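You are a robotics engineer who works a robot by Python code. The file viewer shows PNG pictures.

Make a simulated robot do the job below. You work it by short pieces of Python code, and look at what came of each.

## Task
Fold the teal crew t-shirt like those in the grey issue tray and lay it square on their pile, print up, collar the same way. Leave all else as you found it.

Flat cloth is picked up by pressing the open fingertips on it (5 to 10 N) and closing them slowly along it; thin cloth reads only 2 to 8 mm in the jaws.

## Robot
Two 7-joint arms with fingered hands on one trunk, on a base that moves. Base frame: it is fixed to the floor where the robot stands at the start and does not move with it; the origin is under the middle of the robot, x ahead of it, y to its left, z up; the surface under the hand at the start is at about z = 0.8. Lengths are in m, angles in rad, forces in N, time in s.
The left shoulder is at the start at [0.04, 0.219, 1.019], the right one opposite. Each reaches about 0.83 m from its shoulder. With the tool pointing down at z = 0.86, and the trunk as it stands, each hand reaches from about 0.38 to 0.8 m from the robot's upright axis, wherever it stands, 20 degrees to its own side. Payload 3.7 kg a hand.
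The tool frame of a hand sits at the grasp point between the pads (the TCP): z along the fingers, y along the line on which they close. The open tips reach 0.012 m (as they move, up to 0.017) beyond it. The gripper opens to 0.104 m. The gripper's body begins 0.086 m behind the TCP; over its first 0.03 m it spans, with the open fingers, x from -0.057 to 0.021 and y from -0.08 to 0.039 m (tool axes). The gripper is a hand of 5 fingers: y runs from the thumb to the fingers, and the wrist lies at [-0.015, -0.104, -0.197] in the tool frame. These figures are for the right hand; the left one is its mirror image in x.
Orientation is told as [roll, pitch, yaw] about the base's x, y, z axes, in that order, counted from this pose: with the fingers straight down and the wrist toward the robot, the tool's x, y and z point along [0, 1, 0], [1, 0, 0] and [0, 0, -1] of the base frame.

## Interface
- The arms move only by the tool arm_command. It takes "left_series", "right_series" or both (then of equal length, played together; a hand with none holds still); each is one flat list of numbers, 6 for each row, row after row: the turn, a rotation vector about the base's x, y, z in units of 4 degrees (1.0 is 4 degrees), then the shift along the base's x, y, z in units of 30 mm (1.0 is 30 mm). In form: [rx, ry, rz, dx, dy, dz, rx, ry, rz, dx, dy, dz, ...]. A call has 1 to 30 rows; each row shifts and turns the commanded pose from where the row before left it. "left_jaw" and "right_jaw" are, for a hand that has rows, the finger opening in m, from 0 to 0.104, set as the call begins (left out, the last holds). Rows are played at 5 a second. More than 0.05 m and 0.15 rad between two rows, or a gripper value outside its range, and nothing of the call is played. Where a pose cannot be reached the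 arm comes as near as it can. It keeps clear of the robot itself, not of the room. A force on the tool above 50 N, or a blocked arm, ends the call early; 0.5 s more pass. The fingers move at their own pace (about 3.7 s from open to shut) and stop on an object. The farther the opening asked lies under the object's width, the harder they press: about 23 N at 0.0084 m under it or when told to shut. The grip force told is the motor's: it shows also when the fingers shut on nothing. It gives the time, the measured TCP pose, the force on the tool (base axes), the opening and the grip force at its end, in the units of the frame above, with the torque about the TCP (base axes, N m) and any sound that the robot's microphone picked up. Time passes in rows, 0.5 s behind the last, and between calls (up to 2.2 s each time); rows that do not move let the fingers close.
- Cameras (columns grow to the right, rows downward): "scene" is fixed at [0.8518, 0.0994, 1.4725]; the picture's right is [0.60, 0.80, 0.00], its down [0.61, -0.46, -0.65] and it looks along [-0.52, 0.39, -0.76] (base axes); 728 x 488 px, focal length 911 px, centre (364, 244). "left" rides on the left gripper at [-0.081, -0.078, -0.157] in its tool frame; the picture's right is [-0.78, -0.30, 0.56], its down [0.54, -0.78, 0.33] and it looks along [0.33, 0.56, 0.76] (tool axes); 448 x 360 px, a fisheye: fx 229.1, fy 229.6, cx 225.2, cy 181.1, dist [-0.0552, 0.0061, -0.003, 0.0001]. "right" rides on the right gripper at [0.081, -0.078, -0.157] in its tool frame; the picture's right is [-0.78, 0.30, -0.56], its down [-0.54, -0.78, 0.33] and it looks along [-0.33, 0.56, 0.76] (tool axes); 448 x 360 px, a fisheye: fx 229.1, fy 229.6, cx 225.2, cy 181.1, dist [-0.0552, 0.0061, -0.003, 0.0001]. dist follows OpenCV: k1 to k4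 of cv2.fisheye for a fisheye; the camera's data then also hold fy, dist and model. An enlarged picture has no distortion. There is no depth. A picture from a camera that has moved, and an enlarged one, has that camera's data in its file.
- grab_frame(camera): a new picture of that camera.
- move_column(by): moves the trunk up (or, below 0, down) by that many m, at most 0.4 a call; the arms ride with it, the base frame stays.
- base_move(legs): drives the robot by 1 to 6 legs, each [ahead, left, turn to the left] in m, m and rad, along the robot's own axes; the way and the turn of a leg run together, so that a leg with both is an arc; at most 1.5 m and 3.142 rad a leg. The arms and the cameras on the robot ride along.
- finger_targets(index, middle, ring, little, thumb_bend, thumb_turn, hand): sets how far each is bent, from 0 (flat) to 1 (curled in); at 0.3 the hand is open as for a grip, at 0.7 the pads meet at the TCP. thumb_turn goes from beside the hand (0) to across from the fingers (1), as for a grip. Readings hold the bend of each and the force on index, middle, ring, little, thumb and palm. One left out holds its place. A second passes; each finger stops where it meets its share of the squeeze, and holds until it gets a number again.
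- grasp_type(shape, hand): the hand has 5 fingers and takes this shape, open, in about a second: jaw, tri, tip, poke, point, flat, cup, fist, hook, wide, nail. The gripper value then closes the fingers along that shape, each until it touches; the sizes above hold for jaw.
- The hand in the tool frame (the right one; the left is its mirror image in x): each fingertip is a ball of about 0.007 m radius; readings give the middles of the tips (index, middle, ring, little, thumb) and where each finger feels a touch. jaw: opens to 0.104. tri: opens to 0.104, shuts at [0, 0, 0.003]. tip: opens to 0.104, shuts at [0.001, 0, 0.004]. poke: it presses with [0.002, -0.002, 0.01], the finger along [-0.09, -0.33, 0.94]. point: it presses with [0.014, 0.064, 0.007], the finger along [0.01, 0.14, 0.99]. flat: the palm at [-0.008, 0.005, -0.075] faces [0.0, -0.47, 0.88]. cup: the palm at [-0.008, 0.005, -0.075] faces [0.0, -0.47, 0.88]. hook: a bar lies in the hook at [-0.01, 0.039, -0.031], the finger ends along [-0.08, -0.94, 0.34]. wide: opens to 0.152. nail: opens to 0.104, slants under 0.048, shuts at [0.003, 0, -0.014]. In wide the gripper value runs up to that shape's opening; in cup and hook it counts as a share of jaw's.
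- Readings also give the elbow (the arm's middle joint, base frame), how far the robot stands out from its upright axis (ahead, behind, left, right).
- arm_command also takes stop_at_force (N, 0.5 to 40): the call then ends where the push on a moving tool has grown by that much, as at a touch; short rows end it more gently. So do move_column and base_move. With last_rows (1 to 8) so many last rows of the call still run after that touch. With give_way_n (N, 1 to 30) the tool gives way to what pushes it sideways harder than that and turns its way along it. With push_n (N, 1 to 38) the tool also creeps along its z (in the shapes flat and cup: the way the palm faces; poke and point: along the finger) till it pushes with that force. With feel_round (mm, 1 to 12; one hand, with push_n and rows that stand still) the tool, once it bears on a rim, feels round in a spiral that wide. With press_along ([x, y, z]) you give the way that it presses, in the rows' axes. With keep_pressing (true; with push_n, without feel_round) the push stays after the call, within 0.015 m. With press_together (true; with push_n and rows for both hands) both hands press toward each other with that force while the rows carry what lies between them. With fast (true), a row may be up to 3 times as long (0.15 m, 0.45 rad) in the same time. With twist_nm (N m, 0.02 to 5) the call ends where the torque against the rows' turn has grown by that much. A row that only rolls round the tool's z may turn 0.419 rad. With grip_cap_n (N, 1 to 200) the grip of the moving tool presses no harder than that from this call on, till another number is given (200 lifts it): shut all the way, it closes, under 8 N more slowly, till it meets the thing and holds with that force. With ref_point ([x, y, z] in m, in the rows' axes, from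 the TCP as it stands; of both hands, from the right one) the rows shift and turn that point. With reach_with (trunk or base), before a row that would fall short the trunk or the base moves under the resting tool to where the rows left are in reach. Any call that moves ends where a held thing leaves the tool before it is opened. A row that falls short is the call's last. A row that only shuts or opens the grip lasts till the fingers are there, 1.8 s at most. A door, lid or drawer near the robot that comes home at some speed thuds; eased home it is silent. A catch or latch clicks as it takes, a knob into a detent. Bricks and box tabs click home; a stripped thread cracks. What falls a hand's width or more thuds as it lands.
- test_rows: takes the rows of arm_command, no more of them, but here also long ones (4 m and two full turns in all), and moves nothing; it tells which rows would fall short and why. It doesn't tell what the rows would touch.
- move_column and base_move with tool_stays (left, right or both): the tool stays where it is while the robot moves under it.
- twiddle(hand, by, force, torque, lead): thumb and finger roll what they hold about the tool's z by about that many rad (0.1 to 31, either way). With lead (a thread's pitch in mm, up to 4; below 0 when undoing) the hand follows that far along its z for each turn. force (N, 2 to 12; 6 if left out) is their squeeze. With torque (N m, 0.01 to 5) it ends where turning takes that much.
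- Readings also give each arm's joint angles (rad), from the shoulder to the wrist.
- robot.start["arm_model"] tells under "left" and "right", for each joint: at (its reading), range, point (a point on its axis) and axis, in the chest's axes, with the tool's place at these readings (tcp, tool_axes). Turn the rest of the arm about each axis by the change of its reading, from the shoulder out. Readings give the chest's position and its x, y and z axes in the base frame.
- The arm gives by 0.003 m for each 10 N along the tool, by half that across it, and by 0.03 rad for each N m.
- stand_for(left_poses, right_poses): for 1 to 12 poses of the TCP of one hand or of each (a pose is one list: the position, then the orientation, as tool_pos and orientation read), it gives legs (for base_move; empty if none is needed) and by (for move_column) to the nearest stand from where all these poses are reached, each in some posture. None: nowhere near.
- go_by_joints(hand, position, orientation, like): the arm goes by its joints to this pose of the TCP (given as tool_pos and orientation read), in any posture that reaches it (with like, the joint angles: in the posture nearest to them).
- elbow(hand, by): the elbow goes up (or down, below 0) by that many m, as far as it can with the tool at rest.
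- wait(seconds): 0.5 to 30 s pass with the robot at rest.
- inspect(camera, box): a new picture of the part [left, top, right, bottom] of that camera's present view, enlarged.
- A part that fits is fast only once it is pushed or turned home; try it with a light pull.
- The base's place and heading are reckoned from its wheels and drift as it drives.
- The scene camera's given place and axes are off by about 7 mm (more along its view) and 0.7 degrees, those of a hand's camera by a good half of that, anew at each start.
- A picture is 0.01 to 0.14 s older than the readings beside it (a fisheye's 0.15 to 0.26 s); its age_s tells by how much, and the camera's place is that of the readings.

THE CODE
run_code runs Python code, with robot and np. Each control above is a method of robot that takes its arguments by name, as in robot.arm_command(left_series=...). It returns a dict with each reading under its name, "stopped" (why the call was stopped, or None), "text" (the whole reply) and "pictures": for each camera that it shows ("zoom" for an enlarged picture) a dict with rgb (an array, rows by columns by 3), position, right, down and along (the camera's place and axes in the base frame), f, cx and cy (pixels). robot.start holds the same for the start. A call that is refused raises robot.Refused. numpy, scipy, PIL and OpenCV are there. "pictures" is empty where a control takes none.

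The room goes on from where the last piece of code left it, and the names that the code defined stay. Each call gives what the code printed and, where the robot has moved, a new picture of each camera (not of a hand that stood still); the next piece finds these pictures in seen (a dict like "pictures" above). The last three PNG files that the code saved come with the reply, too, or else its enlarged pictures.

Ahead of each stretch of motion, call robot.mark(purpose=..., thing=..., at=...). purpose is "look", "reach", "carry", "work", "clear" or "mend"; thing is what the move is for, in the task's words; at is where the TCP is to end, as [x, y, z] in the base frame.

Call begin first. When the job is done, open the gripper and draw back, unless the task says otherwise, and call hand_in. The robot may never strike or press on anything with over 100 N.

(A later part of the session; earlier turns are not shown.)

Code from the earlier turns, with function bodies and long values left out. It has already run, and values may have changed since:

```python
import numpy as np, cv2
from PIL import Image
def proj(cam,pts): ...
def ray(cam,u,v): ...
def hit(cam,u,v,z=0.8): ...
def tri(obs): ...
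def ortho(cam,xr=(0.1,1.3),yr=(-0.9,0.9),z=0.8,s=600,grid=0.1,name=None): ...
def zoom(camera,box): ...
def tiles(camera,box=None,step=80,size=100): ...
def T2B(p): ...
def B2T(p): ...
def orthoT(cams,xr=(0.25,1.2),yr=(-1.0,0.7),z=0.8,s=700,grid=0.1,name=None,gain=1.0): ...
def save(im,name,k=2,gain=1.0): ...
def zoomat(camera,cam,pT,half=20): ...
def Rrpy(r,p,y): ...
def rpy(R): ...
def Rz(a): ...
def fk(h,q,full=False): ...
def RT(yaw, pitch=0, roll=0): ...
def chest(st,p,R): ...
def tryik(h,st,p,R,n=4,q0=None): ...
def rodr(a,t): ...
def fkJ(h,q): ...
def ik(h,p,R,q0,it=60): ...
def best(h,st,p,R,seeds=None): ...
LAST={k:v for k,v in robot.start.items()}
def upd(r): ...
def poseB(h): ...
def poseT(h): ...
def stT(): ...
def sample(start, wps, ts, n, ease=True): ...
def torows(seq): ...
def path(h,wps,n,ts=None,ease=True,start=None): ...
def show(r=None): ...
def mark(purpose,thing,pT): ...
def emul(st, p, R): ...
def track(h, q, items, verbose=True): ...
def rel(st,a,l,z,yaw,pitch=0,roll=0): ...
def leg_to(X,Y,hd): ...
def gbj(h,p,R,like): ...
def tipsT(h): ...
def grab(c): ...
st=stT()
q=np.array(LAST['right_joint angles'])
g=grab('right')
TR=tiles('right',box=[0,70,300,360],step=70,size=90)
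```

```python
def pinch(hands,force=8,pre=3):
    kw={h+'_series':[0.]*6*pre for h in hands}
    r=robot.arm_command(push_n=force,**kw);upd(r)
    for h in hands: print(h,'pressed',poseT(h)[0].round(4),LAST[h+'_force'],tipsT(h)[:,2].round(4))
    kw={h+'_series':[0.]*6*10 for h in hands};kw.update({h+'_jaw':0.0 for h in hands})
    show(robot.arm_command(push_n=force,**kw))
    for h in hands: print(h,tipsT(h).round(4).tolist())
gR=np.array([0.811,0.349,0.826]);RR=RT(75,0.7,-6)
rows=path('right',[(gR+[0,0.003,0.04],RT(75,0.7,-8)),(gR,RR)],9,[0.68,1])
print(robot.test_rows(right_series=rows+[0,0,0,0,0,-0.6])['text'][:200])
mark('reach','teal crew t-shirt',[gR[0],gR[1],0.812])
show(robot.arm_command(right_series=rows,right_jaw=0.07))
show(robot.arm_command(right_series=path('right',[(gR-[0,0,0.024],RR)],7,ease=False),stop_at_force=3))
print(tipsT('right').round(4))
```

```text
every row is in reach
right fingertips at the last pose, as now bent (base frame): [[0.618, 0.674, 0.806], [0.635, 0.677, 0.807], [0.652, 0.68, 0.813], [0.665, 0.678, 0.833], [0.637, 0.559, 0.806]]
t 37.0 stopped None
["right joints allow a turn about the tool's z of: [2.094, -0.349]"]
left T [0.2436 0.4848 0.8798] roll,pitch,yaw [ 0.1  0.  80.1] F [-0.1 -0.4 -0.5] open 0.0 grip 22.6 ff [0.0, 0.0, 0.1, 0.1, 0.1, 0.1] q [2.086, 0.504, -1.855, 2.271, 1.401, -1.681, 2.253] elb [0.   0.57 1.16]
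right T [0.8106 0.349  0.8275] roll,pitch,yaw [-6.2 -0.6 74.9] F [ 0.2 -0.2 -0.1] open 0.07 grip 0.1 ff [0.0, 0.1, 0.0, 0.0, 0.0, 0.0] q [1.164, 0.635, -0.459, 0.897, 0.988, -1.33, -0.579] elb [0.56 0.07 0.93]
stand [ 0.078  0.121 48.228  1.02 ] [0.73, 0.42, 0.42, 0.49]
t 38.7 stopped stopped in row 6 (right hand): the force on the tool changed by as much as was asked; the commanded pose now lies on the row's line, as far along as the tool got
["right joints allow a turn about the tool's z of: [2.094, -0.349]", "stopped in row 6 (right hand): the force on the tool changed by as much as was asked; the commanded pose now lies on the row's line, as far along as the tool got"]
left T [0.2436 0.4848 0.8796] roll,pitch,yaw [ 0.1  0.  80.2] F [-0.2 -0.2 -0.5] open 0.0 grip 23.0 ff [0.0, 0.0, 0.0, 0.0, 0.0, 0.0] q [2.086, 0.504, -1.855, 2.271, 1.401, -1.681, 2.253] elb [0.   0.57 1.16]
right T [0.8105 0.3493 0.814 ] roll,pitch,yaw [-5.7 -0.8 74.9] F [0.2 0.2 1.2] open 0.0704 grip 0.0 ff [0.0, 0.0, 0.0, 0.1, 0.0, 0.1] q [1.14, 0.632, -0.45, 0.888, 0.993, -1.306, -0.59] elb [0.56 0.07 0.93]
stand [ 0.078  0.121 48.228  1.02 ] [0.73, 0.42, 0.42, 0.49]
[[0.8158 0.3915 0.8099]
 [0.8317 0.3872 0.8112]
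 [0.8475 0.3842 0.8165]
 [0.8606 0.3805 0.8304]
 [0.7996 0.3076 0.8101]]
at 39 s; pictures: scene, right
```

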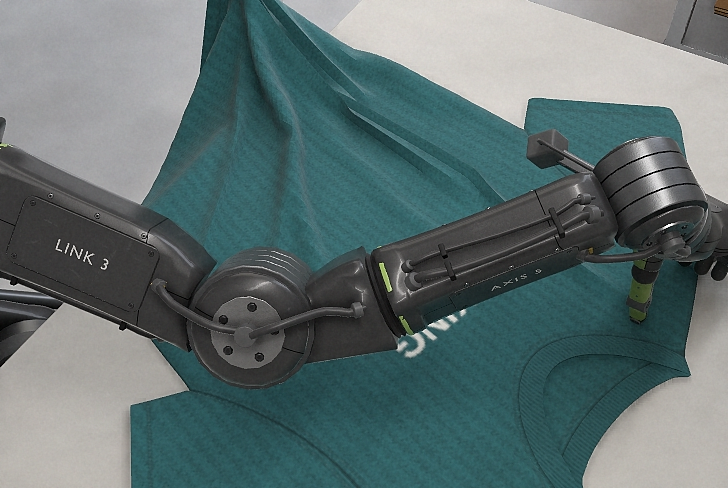

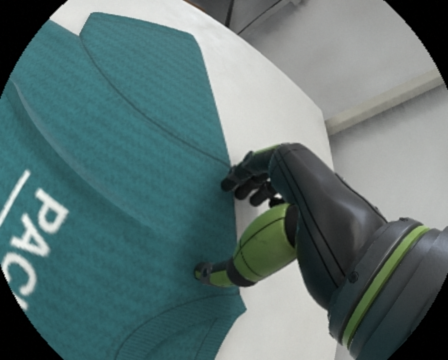

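```python
mark('work','teal crew t-shirt',poseT('right')[0])
pinch(['right'])
pl,Rl=poseT('left');p,R=poseT('right');print('span',np.linalg.norm(pl-p))
mark('work','teal crew t-shirt',p+[0,0,0.07])
show(robot.arm_command(right_series=path('right',[(p+[0,0,0.07],R)],6)))
print(tipsT('right').round(4));print('span',np.linalg.norm(poseT('left')[0]-poseT('right')[0]))
a=zoom('right',[130,120,310,330]);save(a,'a.png',2,1.4)
```

```text
right pressed [0.8106 0.3492 0.8134] [-0.6, 0.2, 7.5] [0.8094 0.8107 0.8159 0.8299 0.8094]
t 44.9 stopped None
["right joints allow a turn about the tool's z of: [2.094, -0.349]"]
left T [0.2431 0.4849 0.8798] roll,pitch,yaw [ 0.1  0.  80.1] F [-0.1 -0.1 -0.5] open 0.0 grip 23.2 ff [0.0, 0.0, 0.0, 0.1, 0.0, 0.0] q [2.086, 0.504, -1.857, 2.267, 1.4, -1.679, 2.251] elb [0.   0.57 1.16]
right T [0.811  0.3486 0.8128] roll,pitch,yaw [-5.8 -0.9 74.9] F [-0.5 -1.4  8. ] open 0.002 grip 23.1 ff [0.1, 0.0, 0.1, 0.0, 0.0, 0.0] q [1.14, 0.63, -0.45, 0.88, 0.991, -1.3, -0.597] elb [0.56 0.07 0.93]
stand [ 0.078  0.121 48.228  1.02 ] [0.72, 0.42, 0.42, 0.49]
right [[0.8047, 0.3474, 0.8097], [0.8184, 0.3443, 0.8096], [0.8372, 0.3418, 0.8163], [0.8616, 0.3772, 0.8291], [0.8061, 0.3288, 0.8108]]
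span 0.5878686077687768
t 46.6 stopped None
["right joints allow a turn about the tool's z of: [2.094, -0.349]"]
left T [0.2436 0.4848 0.8798] roll,pitch,yaw [ 0.1  0.  80.1] F [ 0.3 -0.3 -0.7] open 0.0 grip 23.2 ff [0.0, 0.0, 0.0, 0.1, 0.0, 0.0] q [2.087, 0.504, -1.855, 2.271, 1.401, -1.681, 2.253] elb [0.   0.57 1.16]
right T [0.8116 0.3489 0.877 ] roll,pitch,yaw [-5.7 -0.8 74.9] F [-0.4  0.1 -0.3] open 0.0017 grip 23.2 ff [0.1, 0.1, 0.0, 0.0, 0.1, 0.1] q [1.274, 0.627, -0.457, 0.862, 0.976, -1.415, -0.572] elb [0.57 0.08 0.96]
stand [ 0.078  0.121 48.228  1.019] [0.72, 0.42, 0.42, 0.49]
[[0.8054 0.3476 0.8739]
 [0.8193 0.3452 0.8746]
 [0.8379 0.3421 0.8804]
 [0.8623 0.3775 0.8931]
 [0.8068 0.3291 0.8751]]
span 0.5840978856321943
at 47 s; pictures: scene, right, a.png
```

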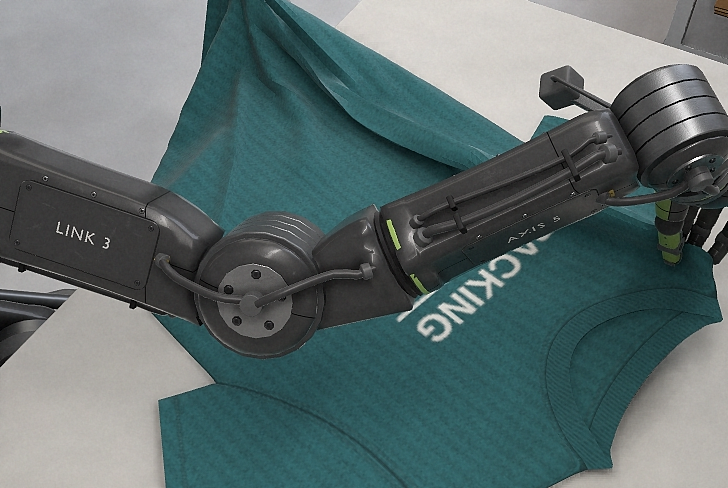

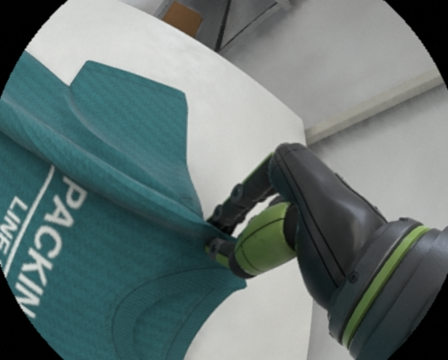

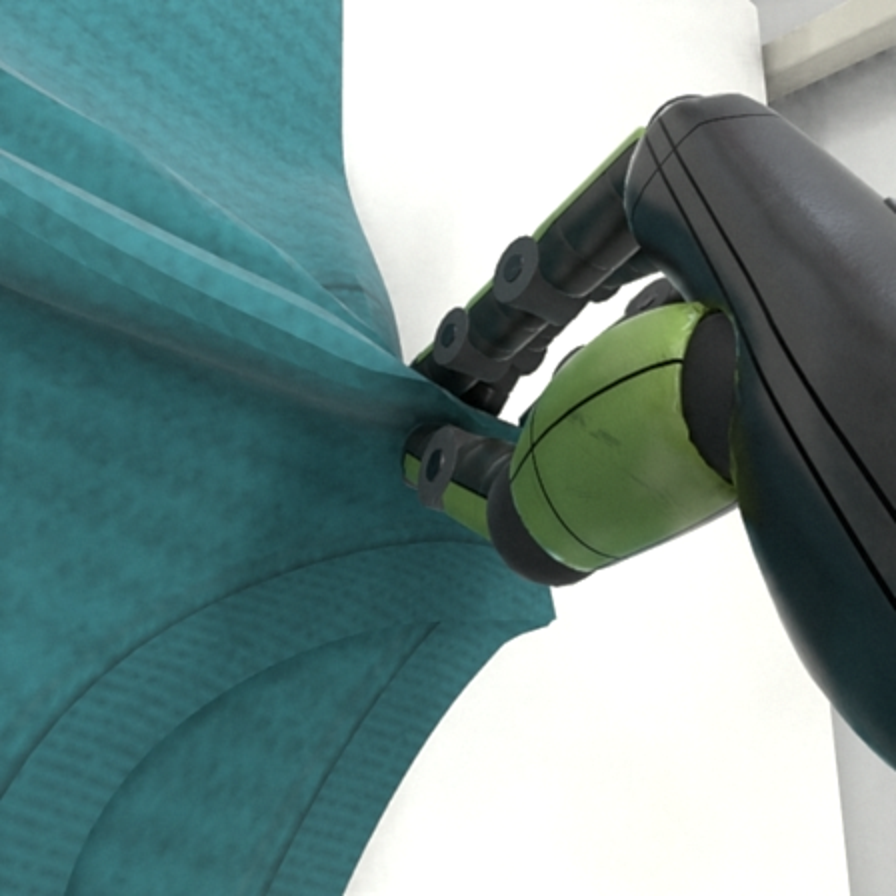

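```python
g=grab('left');a=zoom('left',[150,0,330,100]);save(a,'a.png',2,1.6)
for uv in [(252,66),(185,30),(305,22)]:
    print(uv,B2T(hit(g,*uv,z=0.0)).round(2),B2T(hit(g,*uv,z=0.15)).round(2))
st=stT()
def relp(a,l,z,yaw,pitch=0,roll=0,st=None):
    return rel(st or stT(),a,l,z,yaw,pitch,roll)[1:]
def pairpath(wpsL,wpsR,n,ts=None,span=None,ease=True):
    if ts is None: ts=np.arange(1,len(wpsL)+1)/len(wpsL)
    A=sample(poseT('left'),wpsL,ts,n,ease);B=sample(poseT('right'),wpsR,ts,n,ease)
    if span is not None:
        s0=np.linalg.norm(A[0][0]-B[0][0])
        for i in range(1,n+1):
            d=A[i][0]-B[i][0];s=np.linalg.norm(d);w=s0+(span-s0)*min(1,i/(0.5*n));e=d/s*(w-s)/2
            A[i]=(A[i][0]+e,A[i][1]);B[i]=(B[i][0]-e,B[i][1])
    return dict(left_series=torows(A),right_series=torows(B))
kw=pairpath([relp(0.54,0.297,1.19,0,45)],[relp(0.54,-0.297,1.19,0,45)],16,span=0.594)
print(robot.test_rows(**kw)['text'])
```

```text
(252, 66) [0.68 1.88 0.  ] [0.63 1.67 0.15]
(185, 30) [0.73 3.89 0.  ] [0.67 3.38 0.15]
(305, 22) [1.34 1.9  0.  ] [1.19 1.68 0.15]
every row is in reach
left fingertips at the last pose, as now bent (base frame): [[-0.051, 0.75, 1.187], [-0.063, 0.755, 1.186], [-0.083, 0.76, 1.19], [-0.1, 0.759, 1.2], [-0.059, 0.74, 1.176]]
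right fingertips at the last pose, as now bent (base frame): [[0.491, 0.542, 1.187], [0.505, 0.54, 1.187], [0.522, 0.531, 1.191], [0.545, 0.545, 1.228], [0.493, 0.529, 1.175]]
at 47 s; pictures: scene, a.png
```

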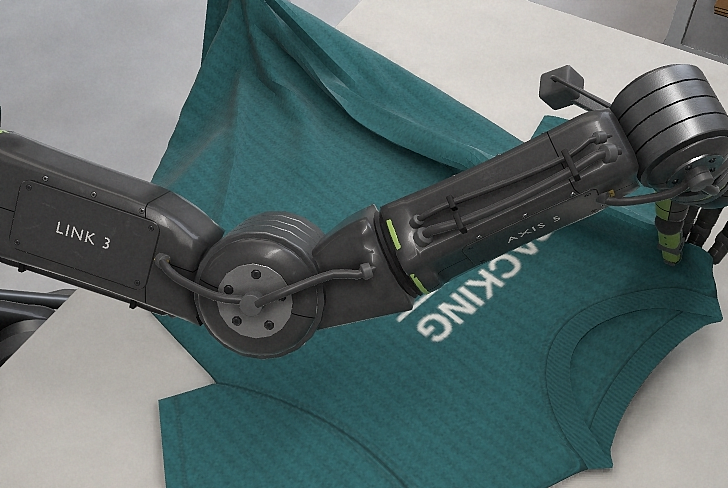

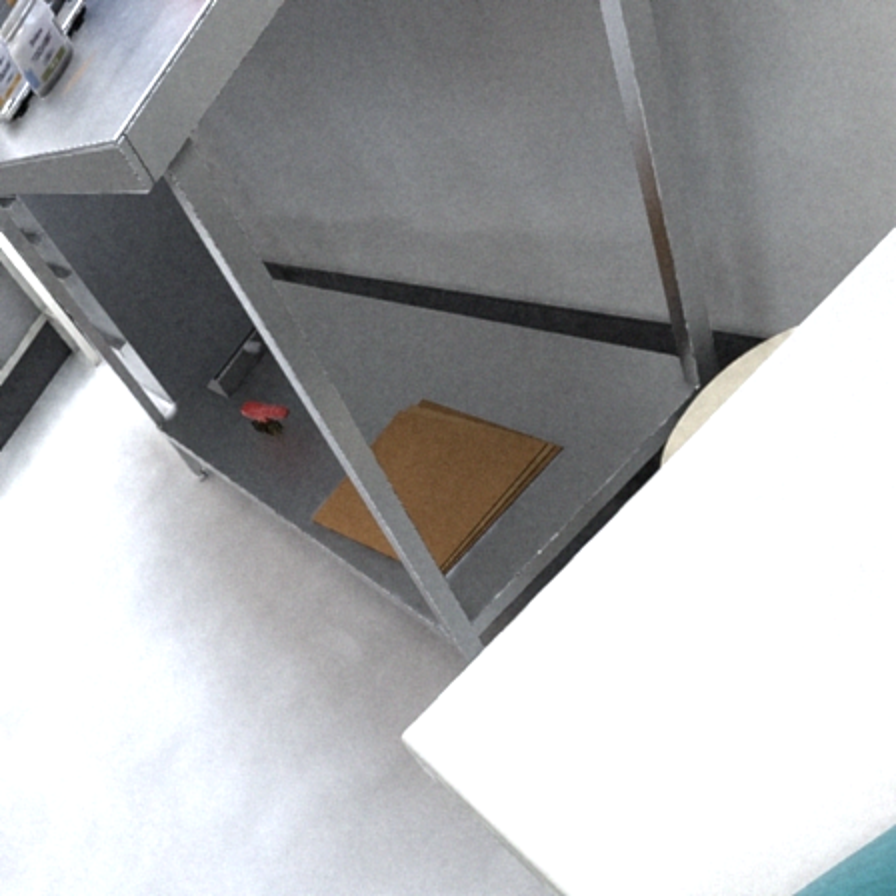

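```python
mark('work','teal crew t-shirt',relp(0.54,-0.297,1.37,0,45)[0])
show(robot.move_column(by=0.18))
kw=pairpath([relp(0.54,0.297,1.37,0,45)],[relp(0.54,-0.297,1.37,0,45)],16,span=0.594)
t=robot.test_rows(**kw)['text'];print(t[:100])
if t.startswith('every'): show(robot.arm_command(**kw))
print('span',np.linalg.norm(poseT('left')[0]-poseT('right')[0]))
```

```text
t 49.7 stopped None
[]
left T [0.244  0.4845 1.0588] roll,pitch,yaw [ 0.1  0.  80.1] F [ 0.6 -0.  -0.9] open 0.0 grip 23.1 ff [0.1, 0.0, 0.0, 0.1, 0.0, 0.0] q [2.089, 0.503, -1.857, 2.276, 1.401, -1.681, 2.26] elb [0.   0.57 1.34]
right T [0.8118 0.3497 1.0571] roll,pitch,yaw [-5.7 -0.9 74.9] F [-0.4 -0.1 -0.2] open 0.0017 grip 22.6 ff [0.0, 0.0, 0.0, 0.1, 0.1, 0.0] q [1.272, 0.632, -0.466, 0.871, 0.984, -1.414, -0.567] elb [0.57 0.08 1.14]
stand [ 0.078  0.121 48.228  1.2  ] [0.73, 0.32, 0.42, 0.49]
every row is in reach
left fingertips at the last pose, as now bent (base frame): [[-0.052, 0.75, 1.
t 54.7 stopped None
["left joints allow a turn about the tool's z of: [3.316, -2.443]", "right joints allow a turn about the tool's z of: [2.443, -3.316]"]
left T [0.2163 0.7211 1.3716] roll,pitch,yaw [ -0.  -45.   48.2] F [-2.7 -1.7  0.1] open 0.0 grip 22.9 ff [0.1, 0.0, 0.0, 0.0, 0.0, 0.0] q [2.391, 1.131, -1.737, 1.911, 1.018, -1.011, 0.965] elb [-0.2   0.56  1.31]
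right T [0.6582 0.3247 1.3708] roll,pitch,yaw [ -0.2 -45.   48.5] F [-0.7  0.3 -0.2] open 0.0014 grip 22.7 ff [0.1, 0.0, 0.0, 0.1, 0.0, 0.0] q [1.36, 0.726, -0.267, 1.915, 0.665, -1.592, 0.421] elb [0.58 0.05 1.17]
stand [ 0.078  0.121 48.228  1.2  ] [0.57, 0.32, 0.57, 0.5]
span 0.5936498378674081
at 55 s; pictures: scene, right, left
```

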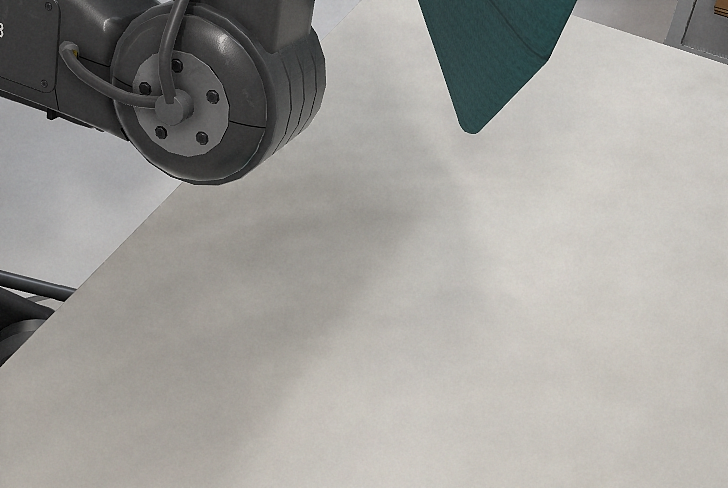

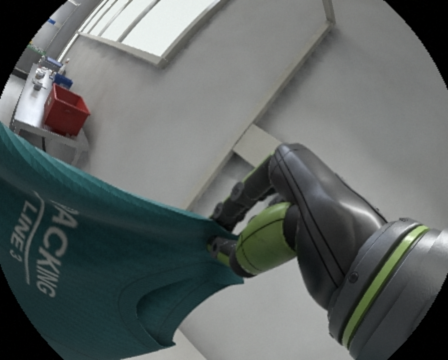

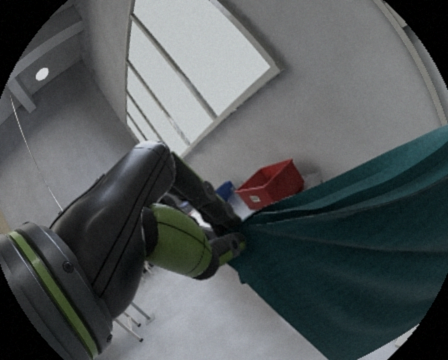

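```python
def vplane(cams,o,ux,xr=(-0.45,0.45),zr=(0.78,1.42),s=1200,name=None,gain=1.0):
    # picture of an upright plane through o (table frame) along ux
    if isinstance(cams,dict): cams=[cams]
    H=int((zr[1]-zr[0])*s);W=int((xr[1]-xr[0])*s)
    U,Z=np.meshgrid(xr[0]+(np.arange(W)+.5)/s,zr[1]-(np.arange(H)+.5)/s)
    G=T2B(np.stack([o[0]+U*ux[0],o[1]+U*ux[1],Z],-1))
    im=np.zeros((H,W,3),np.uint8);best=np.zeros((H,W))
    for cam in cams:
        uv=proj(cam,G).astype(np.float32);h,w=cam['rgb'].shape[:2]
        m=np.minimum(np.minimum(uv[...,0],w-1-uv[...,0]),np.minimum(uv[...,1],h-1-uv[...,1]))
        sc=np.where(m>0,cam['f']/np.linalg.norm(G-cam['position'],axis=-1),0)
        oo=cv2.remap(np.ascontiguousarray(cam['rgb']),uv[...,0],uv[...,1],cv2.INTER_LINEAR);k=sc>best;im[k]=oo[k];best[k]=sc[k]
    im=np.clip(im*gain,0,255).astype(np.uint8);ov=im.copy()
    for z in np.arange(0.8,zr[1],0.05):
        r=int((zr[1]-z)*s);cv2.line(ov,(0,r),(W,r),(255,255,0),1);cv2.putText(im,'%.2f'%z,(2,r-2),0,0.4,(255,60,60),1)
    for u in np.arange(-0.6,0.61,0.05):
        c=int((u-xr[0])*s);cv2.line(ov,(c,0),(c,H),(255,255,0),1);cv2.putText(im,'%.2f'%u,(c+2,12),0,0.4,(255,60,60),1)
    im=cv2.addWeighted(ov,0.25,im,0.75,0)
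    if name: Image.fromarray(im).save(name)
    return im
pl=poseT('left')[0];pr=poseT('right')[0];ux=(pr-pl)/np.linalg.norm(pr-pl)
vplane([seen['left'],seen['right'],seen['scene']],(pl+pr)/2,ux,name='a.png',gain=1.6)
save(zoom('left',[220,130,448,360]),'b.png',2,2.0);save(zoom('right',[0,110,250,360]),'c.png',2,2.0)
```

```text
at 55 s; pictures: a.png, b.png, c.png
```

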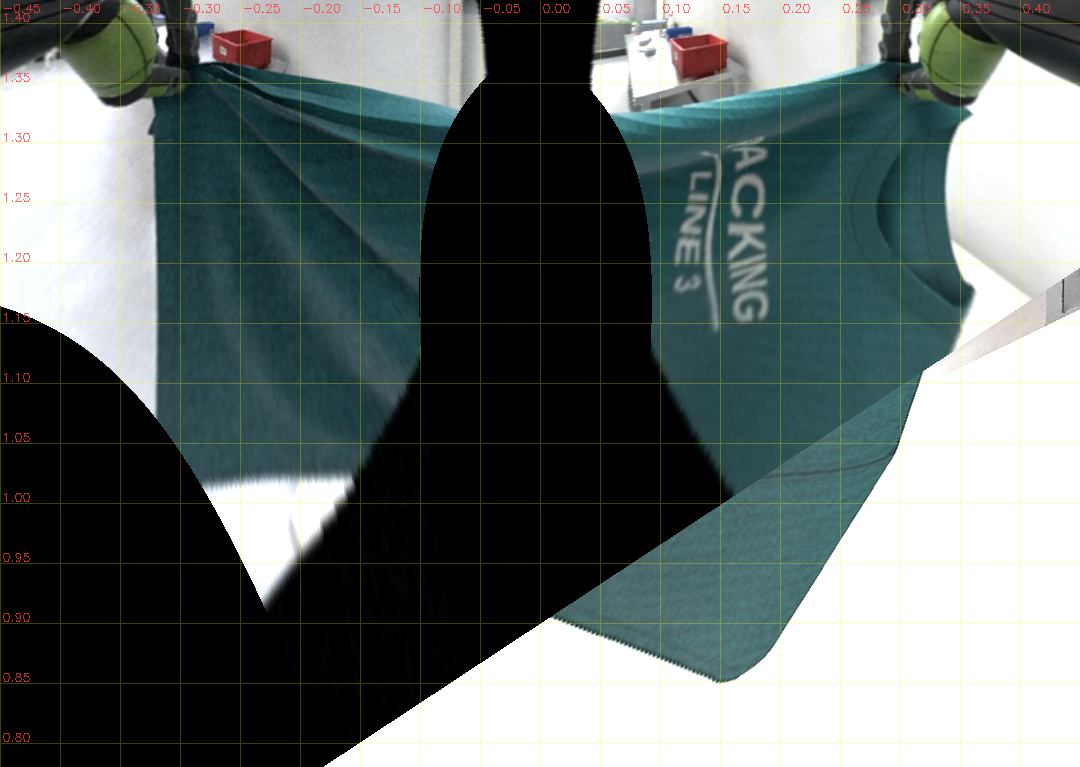

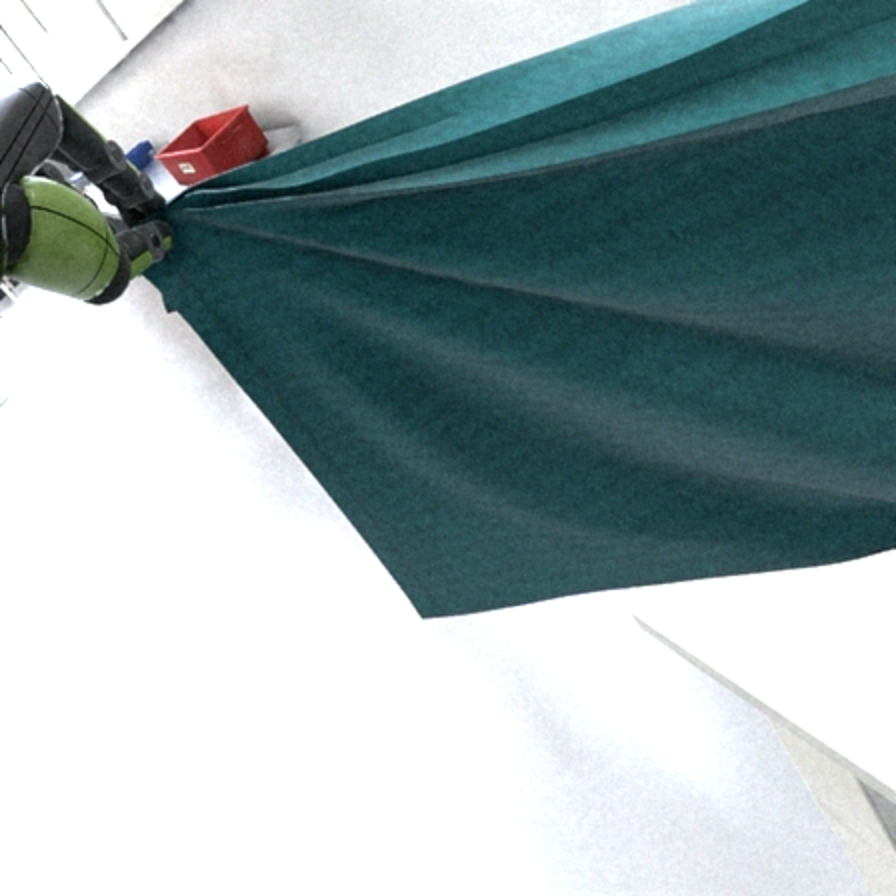

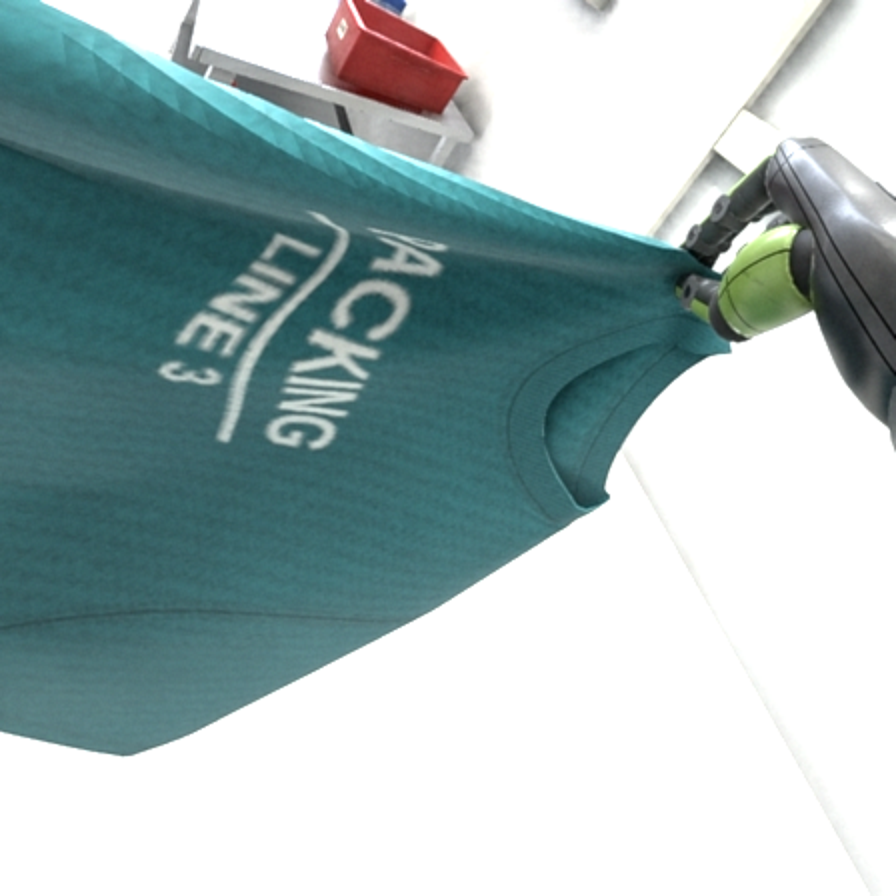

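```python
mark('work','teal crew t-shirt',[0.62,0.0,1.37])
show(robot.base_move(legs=[leg_to(0.09,0.30,-1.5)]))
st=stT()
kw=pairpath([([0.885,0.605,1.345],RT(0,55))],[([0.885,-0.003,1.345],RT(0,55))],12,span=0.608)
t=robot.test_rows(**kw)['text'];print(t[:300])
if t.startswith('every'):
    mark('work','teal crew t-shirt',[0.885,0.0,1.345])
    show(robot.arm_command(**kw))
print('span',np.linalg.norm(poseT('left')[0]-poseT('right')[0]))
```

```text
t 58.5 stopped None
[]
left T [0.637  0.5792 1.3705] roll,pitch,yaw [  0.  -45.   -1.3] F [-3.1  1.4 -0.3] open 0.0 grip 23.1 ff [0.0, 0.1, 0.0, 0.0, 0.1, 0.1] q [2.389, 1.131, -1.737, 1.913, 1.016, -1.011, 0.965] elb [0.24 0.79 1.31]
right T [ 0.6227 -0.0148  1.3704] roll,pitch,yaw [ -0.3 -45.   -1. ] F [-0.1  0.9 -0.6] open 0.0014 grip 22.8 ff [0.0, 0.1, 0.0, 0.1, 0.0, 0.1] q [1.36, 0.726, -0.267, 1.913, 0.665, -1.59, 0.419] elb [ 0.36 -0.13  1.17]
stand [ 0.082  0.295 -0.932  1.2  ] [0.57, 0.32, 0.57, 0.5]
every row is in reach
left fingertips at the last pose, as now bent (base frame): [[0.612, 0.878, 1.343], [0.607, 0.89, 1.342], [0.598, 0.907, 1.345], [0.584, 0.919, 1.354], [0.602, 0.876, 1.331]]
right fingertips at the last pose, as now bent (base frame): [[0.825, 0.322, 1.343], [0.832, 0.31, 1.34
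t 61.7 stopped None
["left joints allow a turn about the tool's z of: [0.0, -1.222]", "right joints allow a turn about the tool's z of: [1.222, -0.524]"]
left T [0.8849 0.6048 1.3454] roll,pitch,yaw [ -0.1 -55.1  -0.1] F [-3.7  0.7  0.3] open 0.0 grip 22.6 ff [0.1, 0.0, 0.0, 0.1, 0.1, 0.1] q [1.977, 0.625, -1.777, 0.897, 0.815, -0.34, 0.951] elb [0.38 0.68 1.3 ]
right T [ 0.884  -0.0028  1.3452] roll,pitch,yaw [ -0.  -55.1   0.1] F [-0.3  1.1 -0.2] open 0.0014 grip 23.3 ff [0.0, 0.0, 0.1, 0.0, 0.0, 0.0] q [1.511, 0.34, -0.436, 0.848, 0.473, -0.653, 0.103] elb [ 0.42 -0.03  1.2 ]
stand [ 0.082  0.295 -0.932  1.2  ] [0.83, 0.32, 0.46, 0.39]
span 0.6076511170071194
at 62 s; pictures: scene, right, left
```

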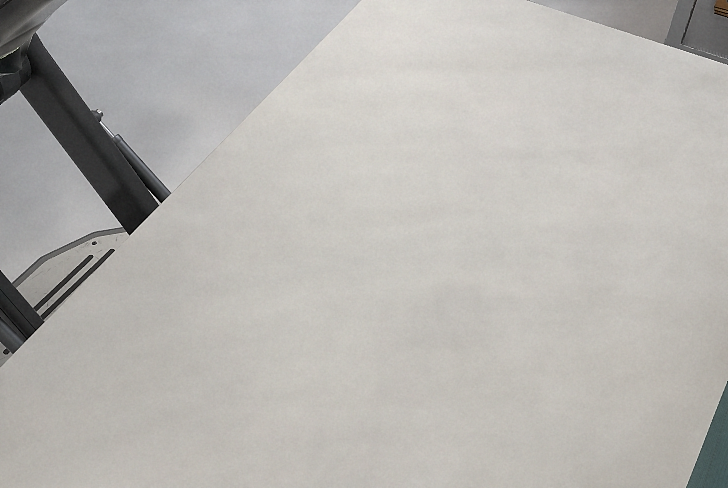

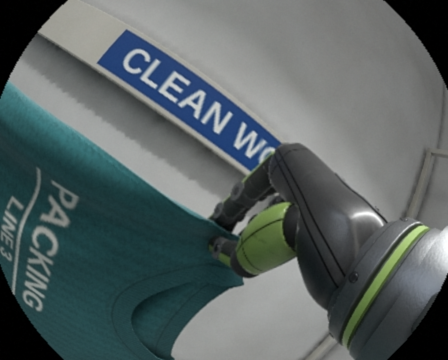

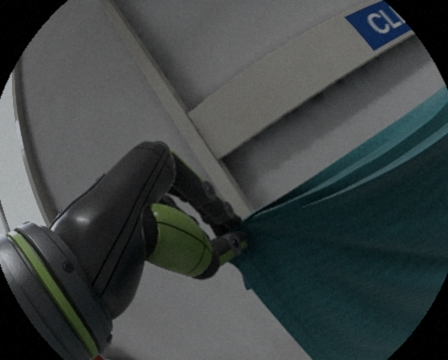

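```python
pl=poseT('left')[0];pr=poseT('right')[0];ux=(pr-pl)/np.linalg.norm(pr-pl)
vplane([grab('left'),grab('right'),grab('scene')],(pl+pr)/2,ux,name='a.png',gain=1.6)
print(robot.wait.__doc__)
wl=[([0.86,0.61,1.305],RT(0,54)),([0.63,0.61,1.075],RT(0,45)),([0.385,0.61,0.835],RT(0,35))]
wr=[([w[0][0],-0.005,w[0][2]],w[1]) for w in wl]
kw=pairpath(wl,wr,30,[0.07,0.52,1],span=0.615)
print(robot.test_rows(**kw)['text'])
```

```text
None
every row is in reach
left fingertips at the last pose, as now bent (base frame): [[0.144, 0.703, 0.833], [0.138, 0.714, 0.831], [0.129, 0.732, 0.835], [0.119, 0.745, 0.846], [0.129, 0.699, 0.824]]
right fingertips at the last pose, as now bent (base frame): [[0.36, 0.139, 0.832], [0.367, 0.128, 0.832], [0.372, 0.109, 0.835], [0.401, 0.103, 0.868], [0.35, 0.126, 0.824]]
at 65 s; pictures: scene, a.png
```

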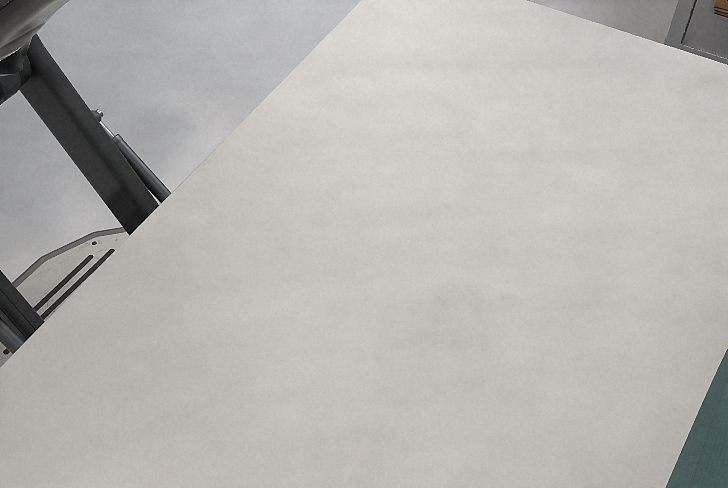

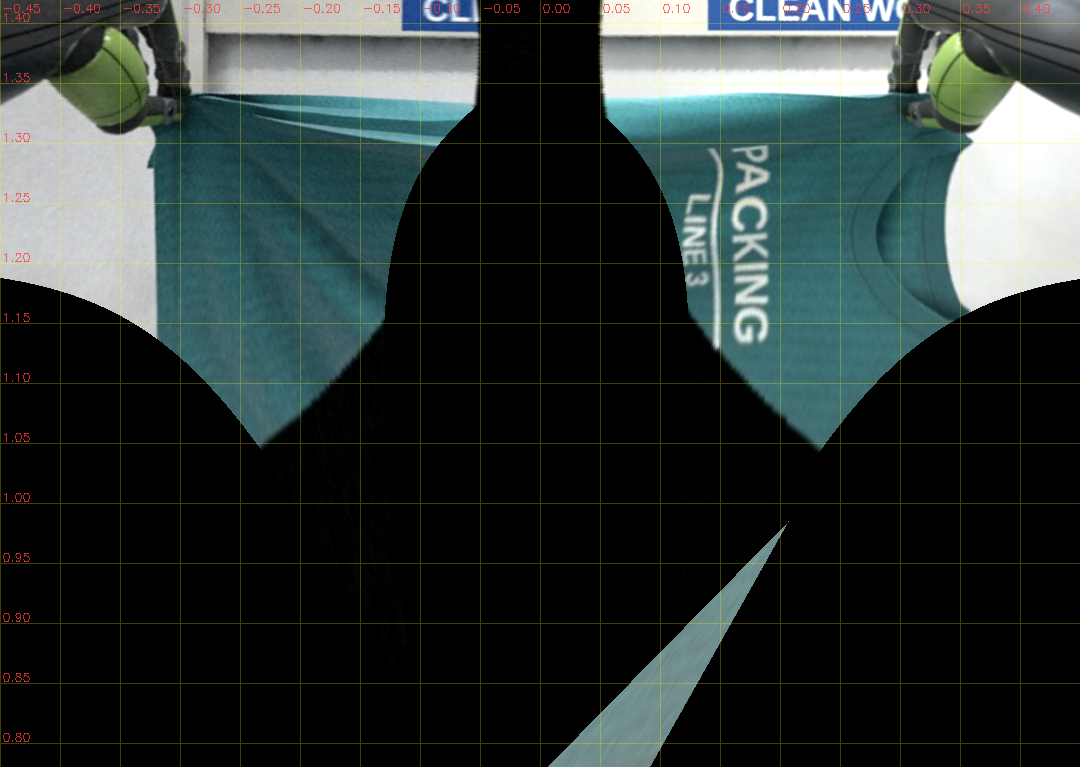

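```python
TH=np.radians(22.0)
pl=poseT('left')[0];pr=poseT('right')[0];print(pl,pr)
yl,yr=0.592,-0.019
way=[([0.884,1.315],54),([0.63,1.07],45),([0.378,0.832],35)]
wl=[([w[0],yl,w[1]],RT(0,a)) for w,a in way];wr=[([w[0],yr,w[1]],RT(0,a)) for w,a in way]
kw=pairpath(wl,wr,30,[0.06,0.53,1],span=0.611)
t=robot.test_rows(**kw)['text'];print(t[:300])
if t.startswith('every'):
    mark('work','teal crew t-shirt',wr[-1][0])
    show(robot.arm_command(**kw))
```

```text
[0.89424505 0.59083202 1.3454    ] [ 0.88389427 -0.0167309   1.3452    ]
every row is in reach
left fingertips at the last pose, as now bent (base frame): [[0.133, 0.685, 0.83], [0.127, 0.697, 0.828], [0.118, 0.715, 0.832], [0.107, 0.728, 0.843], [0.119, 0.682, 0.821]]
right fingertips at the last pose, as now bent (base frame): [[0.356, 0.129, 0.829], [0.364, 0.118, 0.8
t 74.0 stopped None
["left joints allow a turn about the tool's z of: [1.396, -2.443]", "right joints allow a turn about the tool's z of: [0.524, -1.047]"]
left T [0.3774 0.5916 0.8317] roll,pitch,yaw [ -0.  -34.9   0.2] F [-2.8  1.1  0.6] open 0.0 grip 22.9 ff [0.1, 0.1, 0.0, 0.0, 0.0, 0.0] q [0.66, 1.379, -2.126, 2.306, -1.148, -1.41, 2.234] elb [0.19 0.82 1.13]
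right T [ 0.3775 -0.0192  0.8325] roll,pitch,yaw [ -0.1 -35.3  -0.1] F [0.  0.5 0. ] open 0.0014 grip 23.1 ff [0.0, 0.0, 0.0, 0.1, 0.0, 0.0] q [-0.925, 0.387, 0.225, 2.269, -0.026, -0.12, 0.461] elb [-0.1  -0.04  1.01]
stand [ 0.086  0.294 -1.832  1.2  ] [0.34, 0.32, 0.6, 0.41]
at 74 s; pictures: scene, right, left
```

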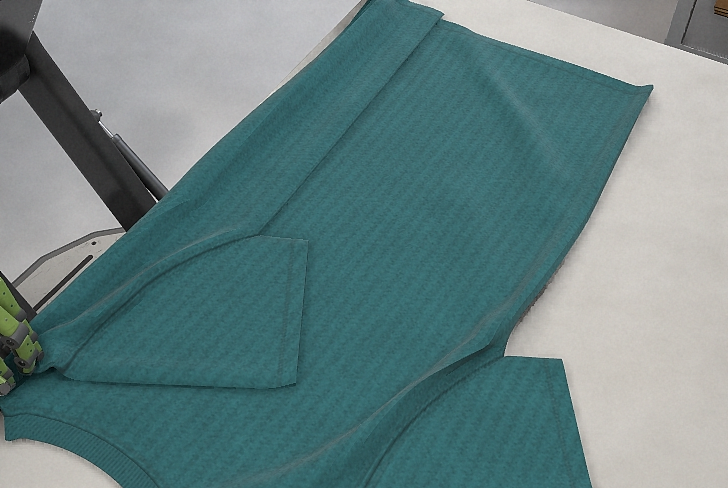

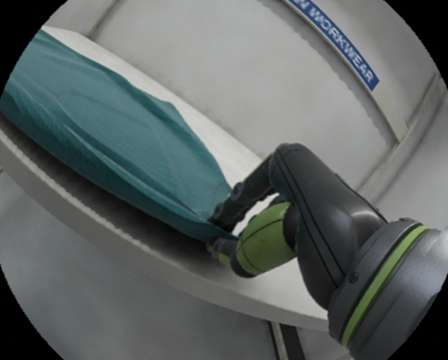

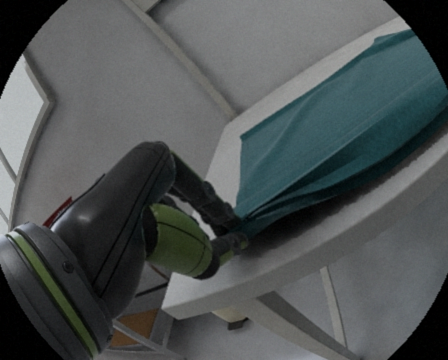

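```python
orthoT(seen['scene'],xr=(0.28,0.95),yr=(-0.12,0.75),z=0.805,s=1400,grid=0.05,name='a.png',gain=1.2)
save(zoom('left',[200,20,448,270]),'b.png',2,2.0);save(zoom('right',[0,20,260,280]),'c.png',2,1.6)
```

```text
at 74 s; pictures: a.png, b.png, c.png
```

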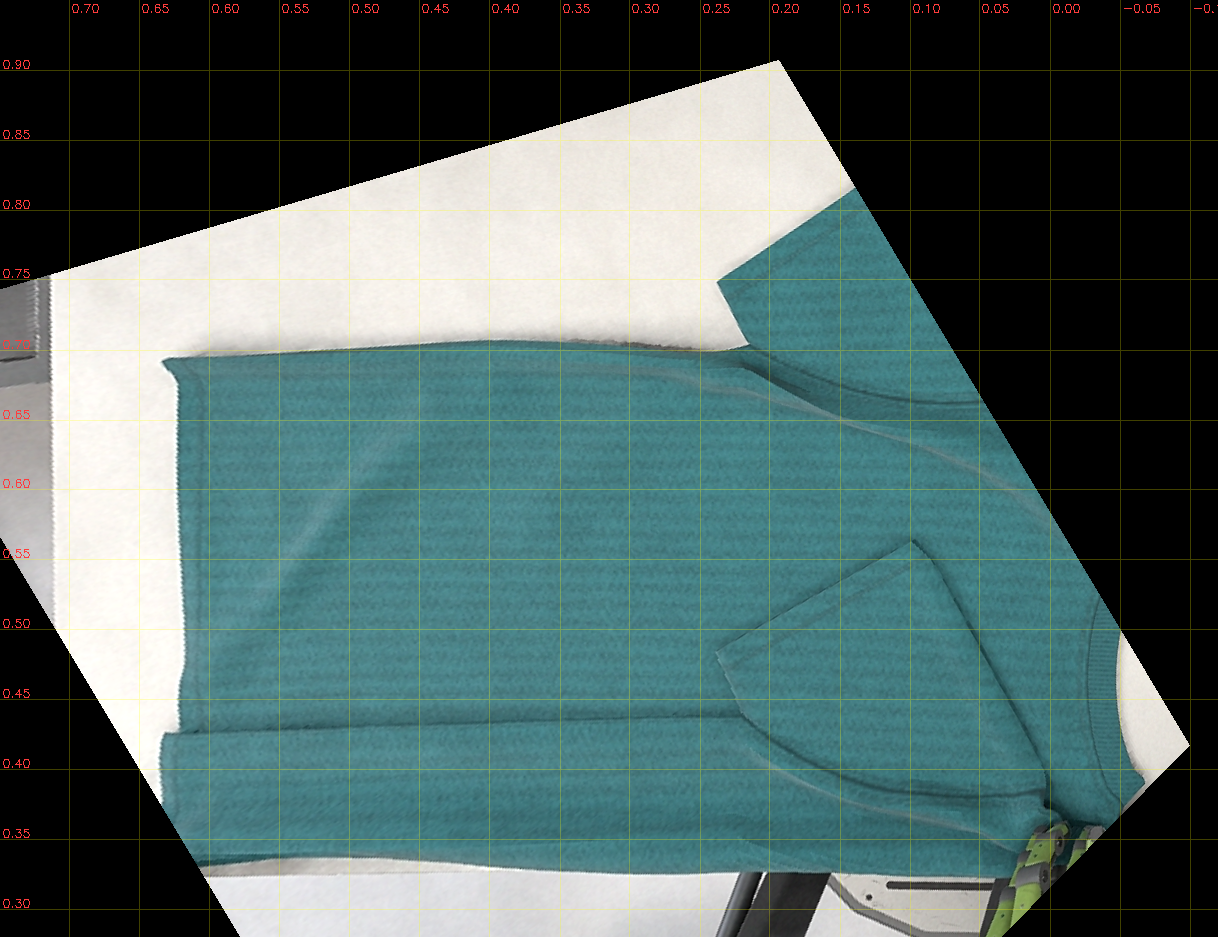

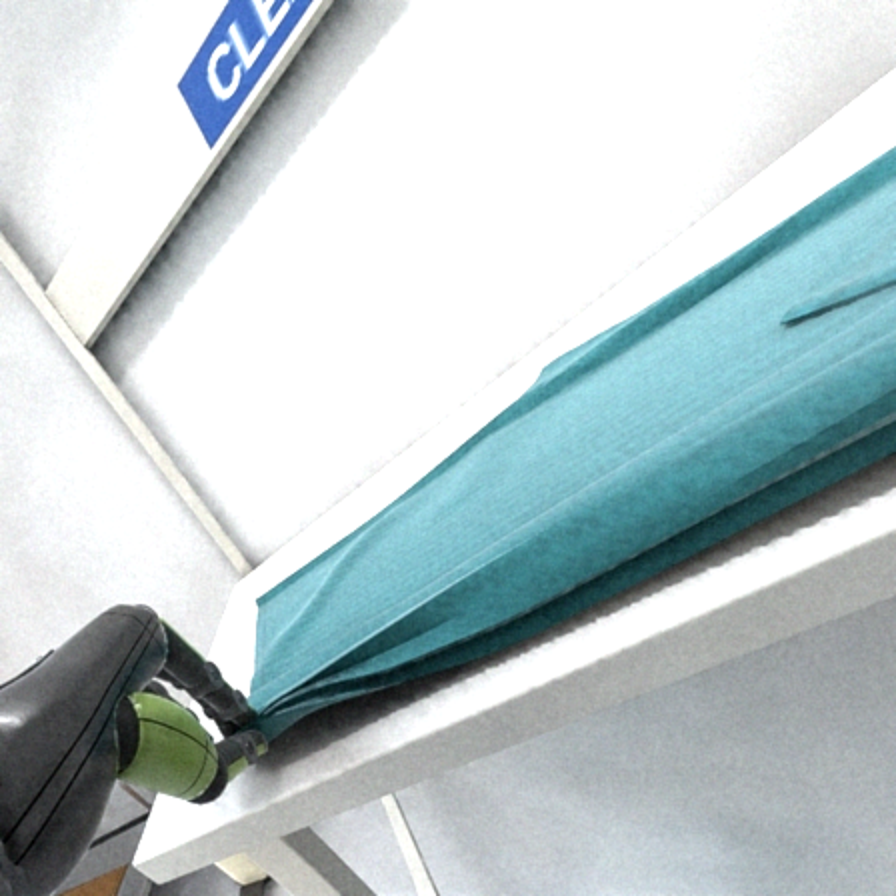

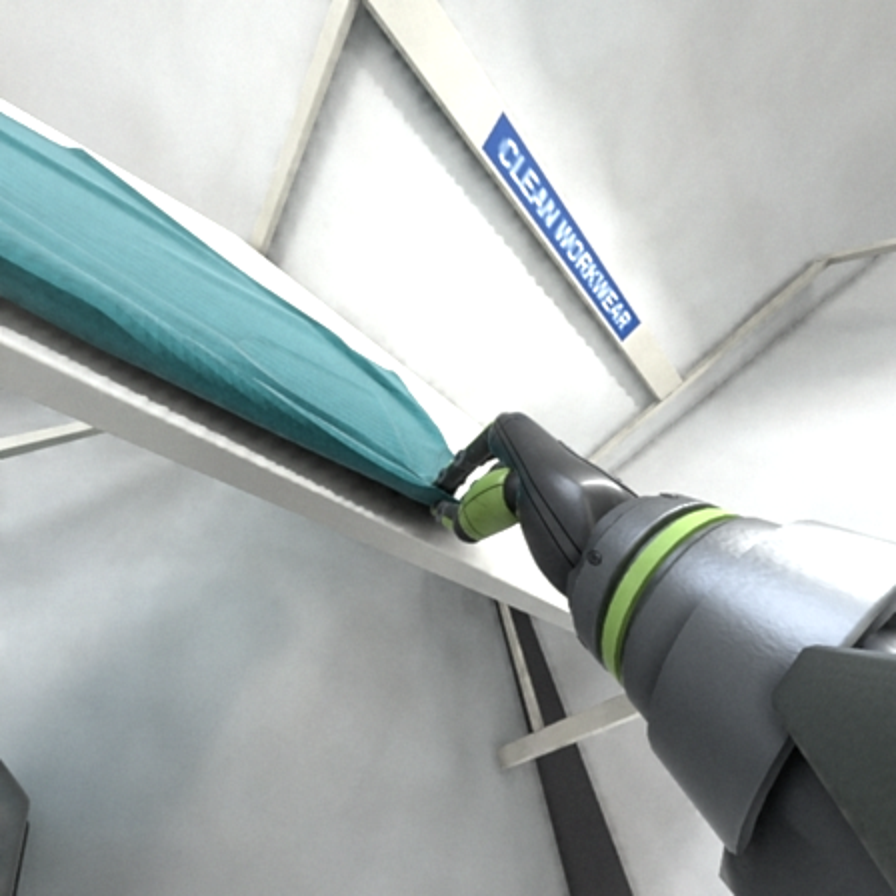

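```python
pl,Rl=poseT('left');pr,Rr=poseT('right')
def hold(n): return [0.]*6*n
wl=[(pl+[0,0,-0.003],Rl),(pl+[-0.002,0.001,-0.003],Rl),(pl+[-0.03,0.02,0.02],RT(0,38)),(pl+[0.0,0.03,0.075],RT(0,38)),([0.60,0.60,0.95],RT(0,15))]
wr=[(pr+[0,0,-0.003],Rr),(pr+[-0.002,-0.001,-0.003],Rr),(pr+[-0.03,-0.02,0.02],RT(0,38)),(pr+[0.0,-0.025,0.075],RT(0,38)),([0.72,0.05,0.95],RT(12,15))]
ts=[0.08,0.22,0.38,0.52,1]
kw=pairpath(wl,wr,28,ts)
t=robot.test_rows(**kw)['text'];print(t[:400])
if t.startswith('every'):
    mark('clear','teal crew t-shirt',wr[-1][0])
    show(robot.arm_command(left_jaw=0.06,right_jaw=0.06,**kw))
    orthoT(grab('scene'),xr=(0.28,0.95),yr=(-0.12,0.75),z=0.805,s=1400,grid=0.05,name='a.png',gain=1.2)
```

```text
left hand would fall short: row 17, 18 (row 17: joint 4 at its end (1 is at the shoulder); short by 0.016 m and 0.035 rad; another posture of the arm reaches the last pose; with reach_with the robot looks for a place from which the rows are in reach)
left fingertips at the last pose, as now bent (base frame): [[0.334, 0.776, 0.947], [0.329, 0.787, 0.946], [0.321, 0.806, 0.95], [0.314, 0.82, 0.962]
at 74 s; pictures: scene
```

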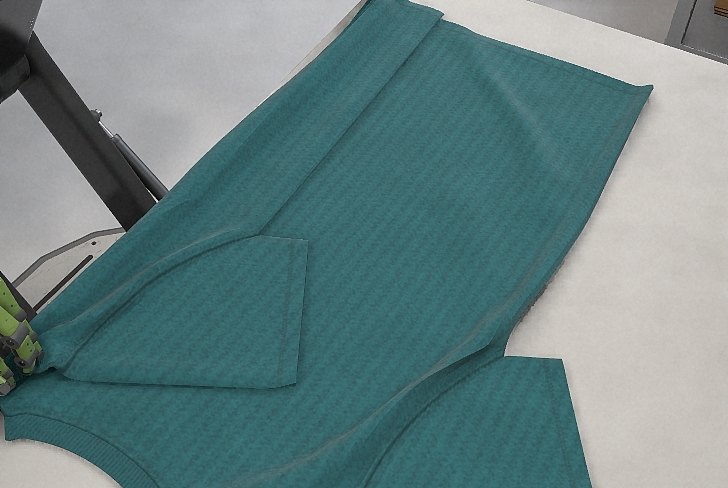

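```python
wl=[(pl+[0,0,-0.003],Rl),(pl+[-0.002,0.001,-0.003],Rl),(pl+[-0.027,0.03,0.017],RT(0,38)),(pl+[0.005,0.06,0.055],RT(0,40)),([0.61,0.61,0.92],RT(0,15))]
wr=[(pr+[0,0,-0.003],Rr),(pr+[-0.002,-0.001,-0.003],Rr),(pr+[-0.027,-0.03,0.017],RT(0,38)),(pr+[0.005,-0.05,0.06],RT(0,40)),([0.72,0.05,0.94],RT(12,15))]
kw=pairpath(wl,wr,28,ts)
t=robot.test_rows(**kw)['text'];print(t[:400])
if t.startswith('every'):
    mark('clear','teal crew t-shirt',wr[-1][0])
    show(robot.arm_command(left_jaw=0.06,right_jaw=0.06,**kw))
    orthoT(grab('scene'),xr=(0.28,0.95),yr=(-0.12,0.75),z=0.805,s=1400,grid=0.05,name='a.png',gain=1.2)
```

```text
every row is in reach
left fingertips at the last pose, as now bent (base frame): [[0.34, 0.789, 0.917], [0.334, 0.801, 0.916], [0.327, 0.819, 0.92], [0.32, 0.834, 0.932], [0.324, 0.785, 0.914]]
right fingertips at the last pose, as now bent (base frame): [[0.645, 0.32, 0.936], [0.654, 0.311, 0.936], [0.665, 0.294, 0.939], [0.704, 0.301, 0.961], [0.637, 0.304, 0.933]]
t 80.9 stopped None
["left joints allow a turn about the tool's z of: [0.349, -2.269]", "right joints allow a turn about the tool's z of: [2.443, -1.571]"]
left T [0.6109 0.6107 0.9197] roll,pitch,yaw [ -0.1 -15.   -0.2] F [-1.   0.6  0.1] open 0.0602 grip 0.1 ff [0.0, 0.1, 0.0, 0.1, 0.1, 0.0] q [1.133, 1.304, -1.473, 2.025, 0.449, -0.805, 1.232] elb [0.24 0.81 1.16]
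right T [0.7213 0.0494 0.9393] roll,pitch,yaw [  0.1 -14.7  11.8] F [-0.  -0.1  0.1] open 0.0609 grip 0.2 ff [0.0, 0.1, 0.1, 0.0, 0.1, 0.0] q [0.796, 0.634, -0.641, 1.529, 0.682, -1.002, 0.293] elb [ 0.31 -0.11  1.03]
stand [ 0.086  0.294 -1.832  1.2  ] [0.7, 0.32, 0.59, 0.48]
at 81 s; pictures: scene, right, left, a.png
```

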